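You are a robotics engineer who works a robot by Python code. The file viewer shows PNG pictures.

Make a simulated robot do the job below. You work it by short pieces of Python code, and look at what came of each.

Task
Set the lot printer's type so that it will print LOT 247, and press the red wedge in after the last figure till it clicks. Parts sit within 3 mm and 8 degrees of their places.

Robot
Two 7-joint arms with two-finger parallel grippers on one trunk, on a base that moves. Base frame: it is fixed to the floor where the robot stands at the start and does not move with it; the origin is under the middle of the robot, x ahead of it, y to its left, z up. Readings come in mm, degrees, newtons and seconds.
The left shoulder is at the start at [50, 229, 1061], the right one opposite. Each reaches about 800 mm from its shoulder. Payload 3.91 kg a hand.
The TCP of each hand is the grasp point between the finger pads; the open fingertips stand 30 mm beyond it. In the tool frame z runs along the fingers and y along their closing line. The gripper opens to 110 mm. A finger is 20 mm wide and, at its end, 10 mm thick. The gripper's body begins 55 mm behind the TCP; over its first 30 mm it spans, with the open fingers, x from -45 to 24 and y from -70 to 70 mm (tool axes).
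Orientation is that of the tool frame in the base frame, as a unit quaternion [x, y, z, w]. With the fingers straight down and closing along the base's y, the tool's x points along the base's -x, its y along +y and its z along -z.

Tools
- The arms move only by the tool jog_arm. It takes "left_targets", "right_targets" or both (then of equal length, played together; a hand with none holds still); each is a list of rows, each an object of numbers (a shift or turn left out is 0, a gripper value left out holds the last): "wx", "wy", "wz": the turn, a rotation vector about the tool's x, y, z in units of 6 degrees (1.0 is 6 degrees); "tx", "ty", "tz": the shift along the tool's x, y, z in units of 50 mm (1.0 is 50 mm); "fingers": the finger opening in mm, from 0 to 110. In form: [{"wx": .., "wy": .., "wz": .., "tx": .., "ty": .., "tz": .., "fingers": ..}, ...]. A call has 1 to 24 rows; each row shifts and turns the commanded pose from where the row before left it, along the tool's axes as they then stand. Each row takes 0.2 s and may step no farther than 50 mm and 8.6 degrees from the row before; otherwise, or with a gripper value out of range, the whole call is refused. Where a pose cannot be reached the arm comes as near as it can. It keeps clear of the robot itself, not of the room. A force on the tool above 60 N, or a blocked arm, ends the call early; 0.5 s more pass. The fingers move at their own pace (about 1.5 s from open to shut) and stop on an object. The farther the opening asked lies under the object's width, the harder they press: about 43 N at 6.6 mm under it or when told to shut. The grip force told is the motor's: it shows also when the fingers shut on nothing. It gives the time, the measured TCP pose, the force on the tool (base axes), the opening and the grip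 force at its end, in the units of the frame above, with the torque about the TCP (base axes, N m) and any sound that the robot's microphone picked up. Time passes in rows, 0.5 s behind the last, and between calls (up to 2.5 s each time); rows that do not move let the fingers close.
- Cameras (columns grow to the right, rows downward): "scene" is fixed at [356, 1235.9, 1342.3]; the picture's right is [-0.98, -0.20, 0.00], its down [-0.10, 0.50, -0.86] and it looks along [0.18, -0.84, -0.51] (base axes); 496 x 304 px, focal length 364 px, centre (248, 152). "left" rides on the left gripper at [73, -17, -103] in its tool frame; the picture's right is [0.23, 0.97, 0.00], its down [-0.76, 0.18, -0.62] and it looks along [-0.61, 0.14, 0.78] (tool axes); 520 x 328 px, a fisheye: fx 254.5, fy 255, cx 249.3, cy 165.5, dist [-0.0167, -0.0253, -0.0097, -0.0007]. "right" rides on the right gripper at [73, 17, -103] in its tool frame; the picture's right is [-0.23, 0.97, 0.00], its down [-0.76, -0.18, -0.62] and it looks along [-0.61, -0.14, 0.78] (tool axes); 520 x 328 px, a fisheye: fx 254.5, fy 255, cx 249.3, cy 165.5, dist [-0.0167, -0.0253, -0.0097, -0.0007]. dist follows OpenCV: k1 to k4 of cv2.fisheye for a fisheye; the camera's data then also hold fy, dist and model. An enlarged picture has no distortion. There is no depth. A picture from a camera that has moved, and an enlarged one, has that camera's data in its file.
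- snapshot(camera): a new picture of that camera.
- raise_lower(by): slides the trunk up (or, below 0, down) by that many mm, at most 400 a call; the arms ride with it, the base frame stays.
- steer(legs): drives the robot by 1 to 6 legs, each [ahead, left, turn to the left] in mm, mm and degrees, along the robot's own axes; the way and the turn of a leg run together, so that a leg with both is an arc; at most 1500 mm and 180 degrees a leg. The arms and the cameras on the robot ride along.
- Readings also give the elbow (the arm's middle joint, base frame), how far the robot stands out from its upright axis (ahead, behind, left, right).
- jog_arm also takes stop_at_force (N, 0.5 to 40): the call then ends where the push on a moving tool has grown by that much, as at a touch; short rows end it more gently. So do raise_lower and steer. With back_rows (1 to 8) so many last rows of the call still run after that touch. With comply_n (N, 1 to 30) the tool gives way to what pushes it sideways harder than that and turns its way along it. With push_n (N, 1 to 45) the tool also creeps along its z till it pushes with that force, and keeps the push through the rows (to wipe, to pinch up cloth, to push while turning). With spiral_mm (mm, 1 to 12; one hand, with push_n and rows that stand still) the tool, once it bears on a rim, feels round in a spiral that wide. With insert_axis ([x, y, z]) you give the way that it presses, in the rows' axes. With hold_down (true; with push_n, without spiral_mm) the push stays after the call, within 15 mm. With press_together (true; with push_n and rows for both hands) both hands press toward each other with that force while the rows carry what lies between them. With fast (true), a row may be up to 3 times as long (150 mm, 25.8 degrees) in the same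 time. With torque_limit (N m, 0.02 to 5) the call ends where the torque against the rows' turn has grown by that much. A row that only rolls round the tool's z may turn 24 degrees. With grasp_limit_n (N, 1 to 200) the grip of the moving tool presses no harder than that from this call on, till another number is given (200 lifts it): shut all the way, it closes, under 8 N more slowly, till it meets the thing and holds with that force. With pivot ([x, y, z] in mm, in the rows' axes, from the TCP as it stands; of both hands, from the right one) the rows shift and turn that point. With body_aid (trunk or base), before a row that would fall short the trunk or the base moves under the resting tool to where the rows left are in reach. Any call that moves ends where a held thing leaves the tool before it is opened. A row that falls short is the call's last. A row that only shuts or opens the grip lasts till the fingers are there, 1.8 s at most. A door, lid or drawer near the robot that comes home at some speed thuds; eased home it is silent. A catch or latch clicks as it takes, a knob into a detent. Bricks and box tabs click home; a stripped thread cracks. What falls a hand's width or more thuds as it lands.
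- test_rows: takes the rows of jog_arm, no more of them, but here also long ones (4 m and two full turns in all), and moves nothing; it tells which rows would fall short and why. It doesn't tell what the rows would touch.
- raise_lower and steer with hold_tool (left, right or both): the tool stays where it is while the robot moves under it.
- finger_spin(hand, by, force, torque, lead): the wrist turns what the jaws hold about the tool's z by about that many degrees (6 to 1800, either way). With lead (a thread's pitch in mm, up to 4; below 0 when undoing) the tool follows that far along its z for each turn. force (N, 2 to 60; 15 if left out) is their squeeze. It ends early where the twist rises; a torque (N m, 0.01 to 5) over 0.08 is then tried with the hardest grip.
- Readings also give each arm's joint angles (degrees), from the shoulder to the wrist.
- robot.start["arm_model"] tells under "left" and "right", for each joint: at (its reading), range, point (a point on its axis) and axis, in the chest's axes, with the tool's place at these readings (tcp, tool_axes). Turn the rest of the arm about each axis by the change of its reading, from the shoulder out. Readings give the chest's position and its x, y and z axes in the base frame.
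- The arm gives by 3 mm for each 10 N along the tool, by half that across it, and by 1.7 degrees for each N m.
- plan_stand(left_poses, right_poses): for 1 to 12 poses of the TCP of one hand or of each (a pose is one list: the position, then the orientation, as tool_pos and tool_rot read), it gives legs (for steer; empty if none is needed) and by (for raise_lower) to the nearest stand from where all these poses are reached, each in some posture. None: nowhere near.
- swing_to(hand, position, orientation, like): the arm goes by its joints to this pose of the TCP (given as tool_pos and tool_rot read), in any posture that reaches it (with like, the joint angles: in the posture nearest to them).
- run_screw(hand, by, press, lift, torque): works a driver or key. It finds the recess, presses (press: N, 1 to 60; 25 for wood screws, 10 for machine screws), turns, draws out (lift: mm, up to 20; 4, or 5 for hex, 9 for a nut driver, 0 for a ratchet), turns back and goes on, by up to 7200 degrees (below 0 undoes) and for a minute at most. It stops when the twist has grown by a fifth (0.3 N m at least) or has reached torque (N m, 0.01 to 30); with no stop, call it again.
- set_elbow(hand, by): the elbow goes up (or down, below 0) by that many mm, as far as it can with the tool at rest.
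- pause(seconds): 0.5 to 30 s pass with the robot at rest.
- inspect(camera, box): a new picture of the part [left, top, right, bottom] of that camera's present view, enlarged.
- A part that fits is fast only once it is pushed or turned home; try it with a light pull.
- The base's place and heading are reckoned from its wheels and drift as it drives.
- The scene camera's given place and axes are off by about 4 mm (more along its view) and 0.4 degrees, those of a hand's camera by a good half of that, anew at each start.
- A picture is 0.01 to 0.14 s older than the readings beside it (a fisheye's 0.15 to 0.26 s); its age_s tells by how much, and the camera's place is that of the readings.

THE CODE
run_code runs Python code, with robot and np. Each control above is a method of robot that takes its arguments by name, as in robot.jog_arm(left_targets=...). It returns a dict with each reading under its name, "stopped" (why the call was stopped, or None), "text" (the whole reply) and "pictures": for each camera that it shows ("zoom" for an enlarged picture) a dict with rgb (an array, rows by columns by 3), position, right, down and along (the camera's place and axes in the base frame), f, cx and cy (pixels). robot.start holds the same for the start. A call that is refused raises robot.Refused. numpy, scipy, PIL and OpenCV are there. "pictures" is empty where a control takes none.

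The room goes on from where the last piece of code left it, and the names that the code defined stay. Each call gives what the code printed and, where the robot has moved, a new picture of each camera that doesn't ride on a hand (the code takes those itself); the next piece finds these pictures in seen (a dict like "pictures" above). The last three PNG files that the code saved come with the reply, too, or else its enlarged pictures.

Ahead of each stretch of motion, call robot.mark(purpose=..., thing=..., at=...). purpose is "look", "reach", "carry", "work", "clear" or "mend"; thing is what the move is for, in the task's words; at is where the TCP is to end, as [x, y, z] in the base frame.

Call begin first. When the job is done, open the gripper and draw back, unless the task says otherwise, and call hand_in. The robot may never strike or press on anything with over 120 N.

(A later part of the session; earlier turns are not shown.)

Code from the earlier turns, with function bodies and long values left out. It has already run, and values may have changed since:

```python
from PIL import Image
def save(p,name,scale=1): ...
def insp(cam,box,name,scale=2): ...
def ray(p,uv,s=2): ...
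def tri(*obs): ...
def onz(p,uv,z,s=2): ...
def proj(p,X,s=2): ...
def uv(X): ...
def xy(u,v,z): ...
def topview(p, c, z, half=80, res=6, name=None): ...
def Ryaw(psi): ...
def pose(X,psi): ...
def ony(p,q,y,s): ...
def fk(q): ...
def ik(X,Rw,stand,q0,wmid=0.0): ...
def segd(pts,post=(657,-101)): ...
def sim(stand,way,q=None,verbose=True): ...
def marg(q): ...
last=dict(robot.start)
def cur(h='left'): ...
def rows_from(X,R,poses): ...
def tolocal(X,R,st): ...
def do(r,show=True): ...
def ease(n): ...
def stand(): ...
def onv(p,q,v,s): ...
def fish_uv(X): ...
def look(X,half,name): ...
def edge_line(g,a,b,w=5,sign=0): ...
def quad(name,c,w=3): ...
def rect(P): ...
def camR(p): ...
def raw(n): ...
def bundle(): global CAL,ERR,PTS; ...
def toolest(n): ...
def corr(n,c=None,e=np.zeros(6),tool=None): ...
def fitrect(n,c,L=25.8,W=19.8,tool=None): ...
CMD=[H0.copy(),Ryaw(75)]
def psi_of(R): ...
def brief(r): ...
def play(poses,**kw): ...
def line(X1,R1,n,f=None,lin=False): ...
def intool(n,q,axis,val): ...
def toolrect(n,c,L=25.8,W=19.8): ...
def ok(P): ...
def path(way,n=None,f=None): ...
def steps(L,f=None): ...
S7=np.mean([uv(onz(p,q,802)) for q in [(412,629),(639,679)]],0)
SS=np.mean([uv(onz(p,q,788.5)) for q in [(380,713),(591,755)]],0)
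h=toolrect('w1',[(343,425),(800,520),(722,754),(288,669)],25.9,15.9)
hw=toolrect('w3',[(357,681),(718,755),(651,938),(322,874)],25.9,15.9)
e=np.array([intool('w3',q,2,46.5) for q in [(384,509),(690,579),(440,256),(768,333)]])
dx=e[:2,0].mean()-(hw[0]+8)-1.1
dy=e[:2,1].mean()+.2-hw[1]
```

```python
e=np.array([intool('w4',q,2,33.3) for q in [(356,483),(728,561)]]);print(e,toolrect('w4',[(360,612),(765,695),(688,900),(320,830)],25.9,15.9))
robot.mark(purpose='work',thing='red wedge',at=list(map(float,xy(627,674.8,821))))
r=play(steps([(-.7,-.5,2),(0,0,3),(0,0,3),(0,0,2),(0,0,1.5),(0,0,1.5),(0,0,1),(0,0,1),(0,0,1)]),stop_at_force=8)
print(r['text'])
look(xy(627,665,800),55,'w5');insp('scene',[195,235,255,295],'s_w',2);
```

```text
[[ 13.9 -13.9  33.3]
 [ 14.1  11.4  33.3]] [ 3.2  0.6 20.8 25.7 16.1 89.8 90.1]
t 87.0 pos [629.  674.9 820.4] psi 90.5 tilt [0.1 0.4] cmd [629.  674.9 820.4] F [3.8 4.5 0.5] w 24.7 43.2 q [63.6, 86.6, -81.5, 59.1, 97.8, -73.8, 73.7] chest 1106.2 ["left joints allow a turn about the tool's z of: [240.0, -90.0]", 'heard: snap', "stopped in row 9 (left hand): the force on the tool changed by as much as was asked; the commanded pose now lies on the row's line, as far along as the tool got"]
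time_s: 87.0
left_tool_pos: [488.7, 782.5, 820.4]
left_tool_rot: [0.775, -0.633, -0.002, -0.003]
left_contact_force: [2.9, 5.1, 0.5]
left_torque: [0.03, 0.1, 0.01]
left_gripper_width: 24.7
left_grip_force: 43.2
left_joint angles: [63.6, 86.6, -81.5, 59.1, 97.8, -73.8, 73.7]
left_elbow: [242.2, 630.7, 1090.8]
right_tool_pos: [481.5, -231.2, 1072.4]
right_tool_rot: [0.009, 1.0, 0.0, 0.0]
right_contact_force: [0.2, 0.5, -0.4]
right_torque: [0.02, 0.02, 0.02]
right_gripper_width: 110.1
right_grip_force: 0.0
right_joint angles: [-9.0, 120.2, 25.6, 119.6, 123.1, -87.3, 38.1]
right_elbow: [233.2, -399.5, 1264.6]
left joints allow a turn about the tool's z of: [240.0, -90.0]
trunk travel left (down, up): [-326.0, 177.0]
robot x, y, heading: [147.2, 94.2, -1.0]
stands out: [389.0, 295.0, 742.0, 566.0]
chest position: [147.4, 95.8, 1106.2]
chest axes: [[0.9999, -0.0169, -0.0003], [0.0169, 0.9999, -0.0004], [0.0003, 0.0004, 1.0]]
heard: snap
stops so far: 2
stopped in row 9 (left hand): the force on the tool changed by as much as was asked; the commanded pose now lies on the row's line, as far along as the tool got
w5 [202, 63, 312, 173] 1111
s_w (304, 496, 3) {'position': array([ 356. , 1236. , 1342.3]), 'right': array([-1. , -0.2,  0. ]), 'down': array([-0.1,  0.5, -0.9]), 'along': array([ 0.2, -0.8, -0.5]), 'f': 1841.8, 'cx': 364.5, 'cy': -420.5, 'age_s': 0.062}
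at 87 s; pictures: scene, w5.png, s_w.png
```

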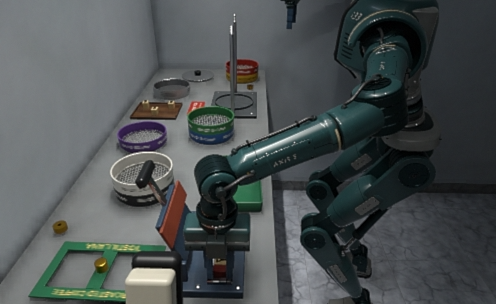

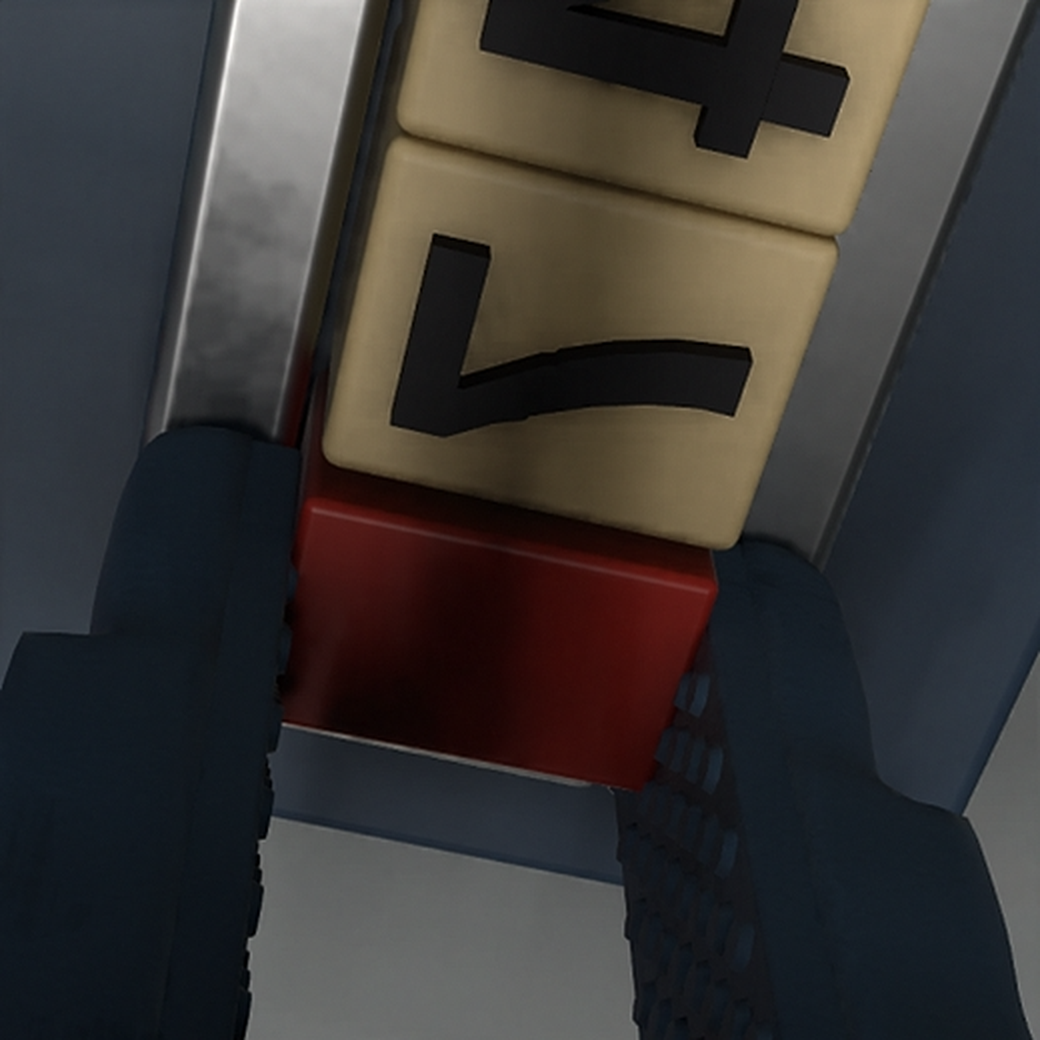

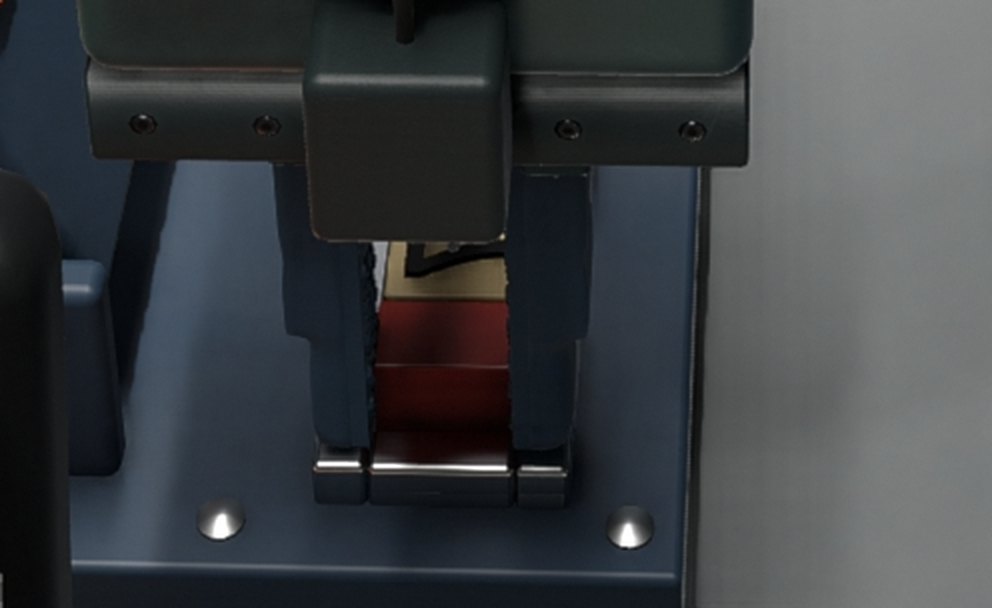

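```python
robot.mark(purpose='work',thing='red wedge',at=list(map(float,CMD[0]+[0,0,1])))
r=play(steps([(0,0,-.5)]*5+[(0,0,0)]*3),stop_at_force=5)
look(xy(627,665,800),55,'w6');insp('scene',[195,235,255,295],'s_w',2);
```

```text
t 88.8 pos [629.  674.9 820.4] psi 90.5 tilt [0.1 0.4] cmd [629.  674.9 822.9] F [ 4.8  6.  -3.4] w 24.7 43.0 q [63.6, 86.7, -81.4, 59.4, 97.6, -73.8, 74.0] chest 1105.7 ["left joints allow a turn about the tool's z of: [240.0, -90.0]"]
w6 [202, 63, 312, 173] 1111
s_w (304, 496, 3) {'position': array([ 356. , 1236. , 1342.3]), 'right': array([-1. , -0.2,  0. ]), 'down': array([-0.1,  0.5, -0.9]), 'along': array([ 0.2, -0.8, -0.5]), 'f': 1841.8, 'cx': 364.5, 'cy': -420.5, 'age_s': 0.073}
at 89 s; pictures: scene, w6.png, s_w.png
```

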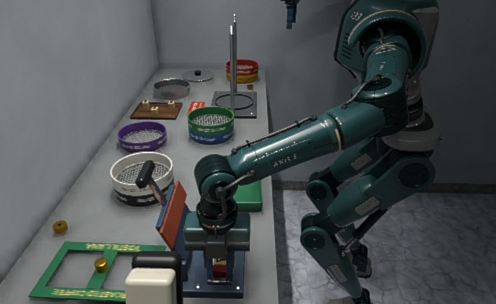

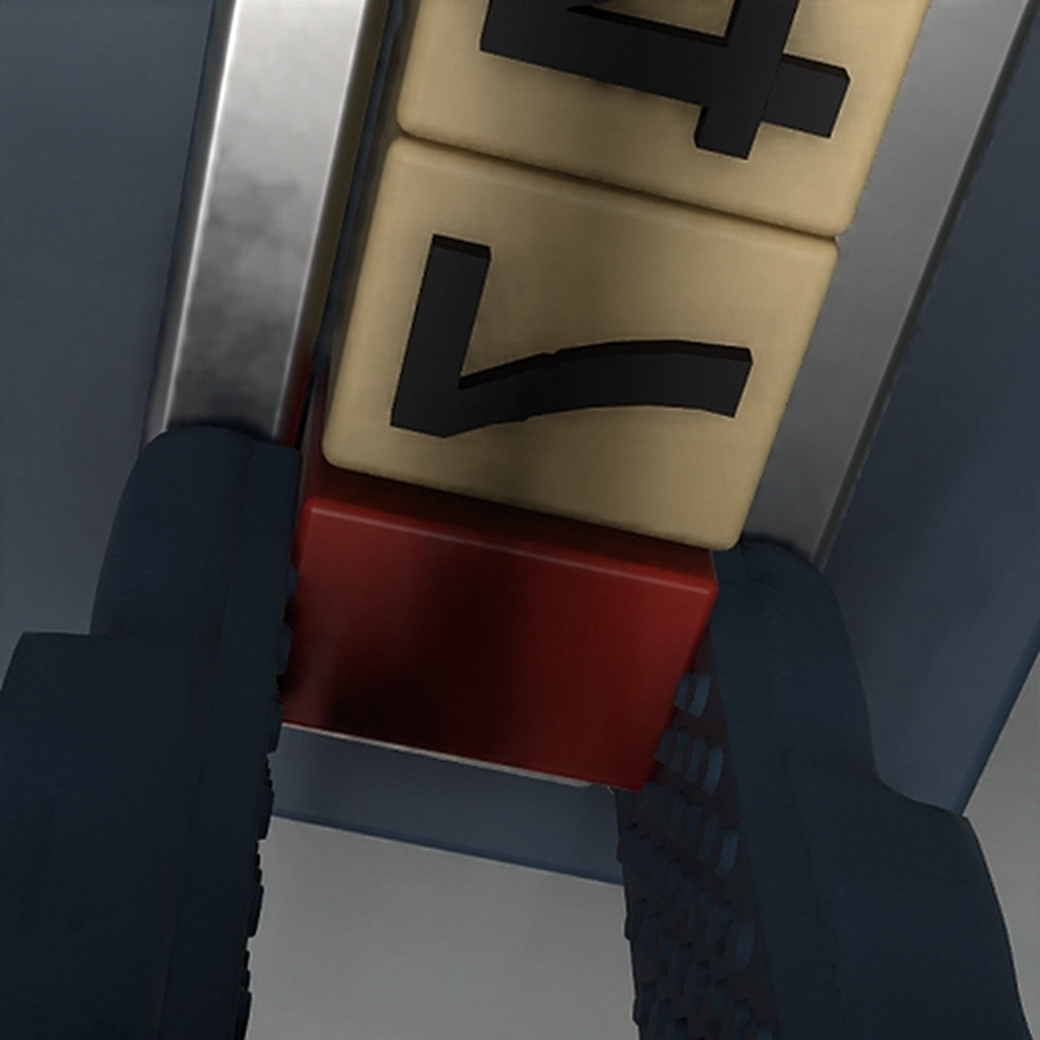

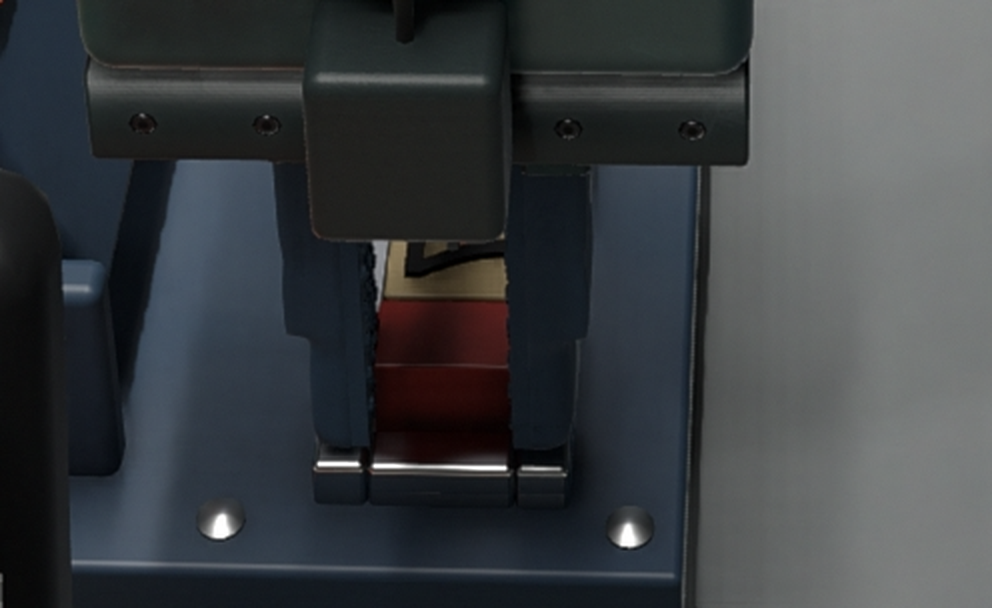

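```python
robot.mark(purpose='clear',thing='red wedge',at=list(map(float,xy(560,655,950))))
play([(CMD[0],CMD[1],46)]+path([(628.5,675,865,90.5),(605,668,915,90.5),(560,655,950,90.5)],6,f=70))
```

```text
6 rows, max step 43.6091979779231 0.012197066865774982
t 91.6 pos [557.6 654.8 949.8] psi 90.6 tilt [ 0.1 -0.2] cmd [560. 655. 950.] F [ 0.3 -0.5  0.4] w 69.5 0.1 q [70.7, 105.3, -70.8, 83.1, 95.1, -91.0, 81.1] chest 1106.6 ["left joints allow a turn about the tool's z of: [250.0, -90.0]"]
at 92 s; pictures: scene
```

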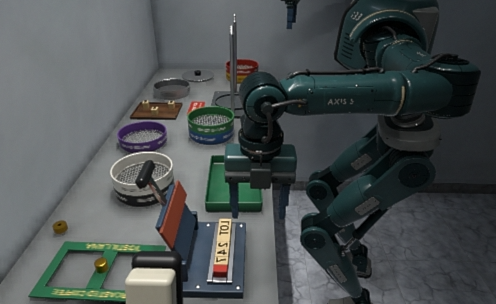

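```python
look(xy(627,612,800),85,'end')
im=topview(corr('end'),(627,612),802,95,5);Image.fromarray(im[:,::-1][300:650]).save('print.png')
insp('scene',[170,205,290,304],'s_end');insp('scene',[120,85,200,134],'s_case_end');
```

```text
end [105, 0, 275, 100] 555
s_end (304, 496, 3) {'position': array([ 356. , 1236. , 1342.3]), 'right': array([-1. , -0.2,  0. ]), 'down': array([-0.1,  0.5, -0.9]), 'along': array([ 0.2, -0.8, -0.5]), 'f': 1116.2, 'cx': 303.3, 'cy': -162.7, 'age_s': 0.104}
s_case_end (304, 496, 3) {'position': array([ 356. , 1236. , 1342.3]), 'right': array([-1. , -0.2,  0. ]), 'down': array([-0.1,  0.5, -0.9]), 'along': array([ 0.2, -0.8, -0.5]), 'f': 2253.8, 'cx': 793.6, 'cy': 415.5, 'age_s': 0.104}
at 92 s; pictures: print.png, s_end.png, s_case_end.png
```

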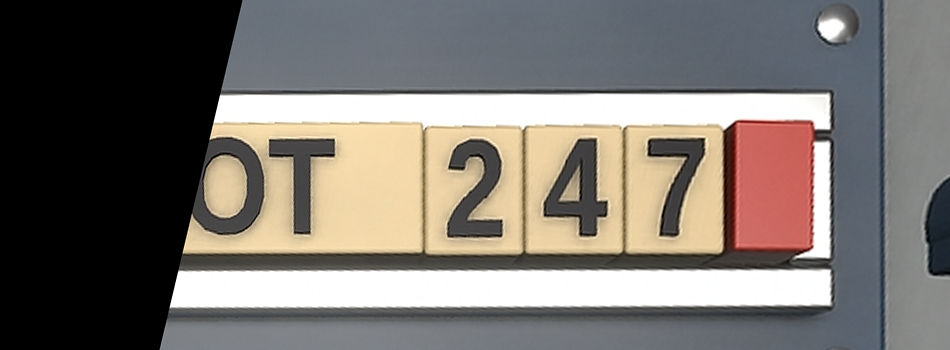

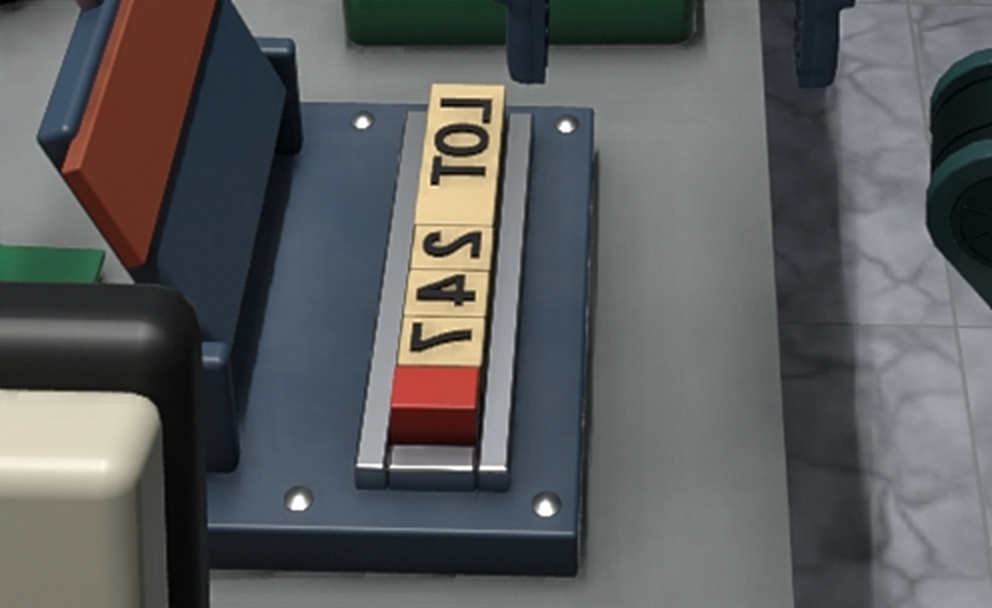

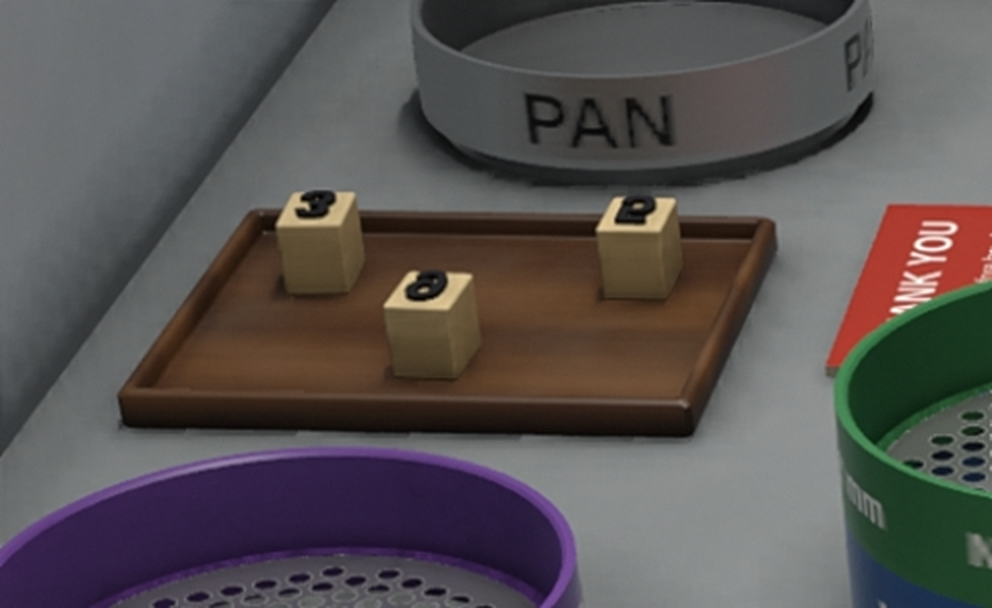

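Request:
hand_in()

```text
Handed in.
```

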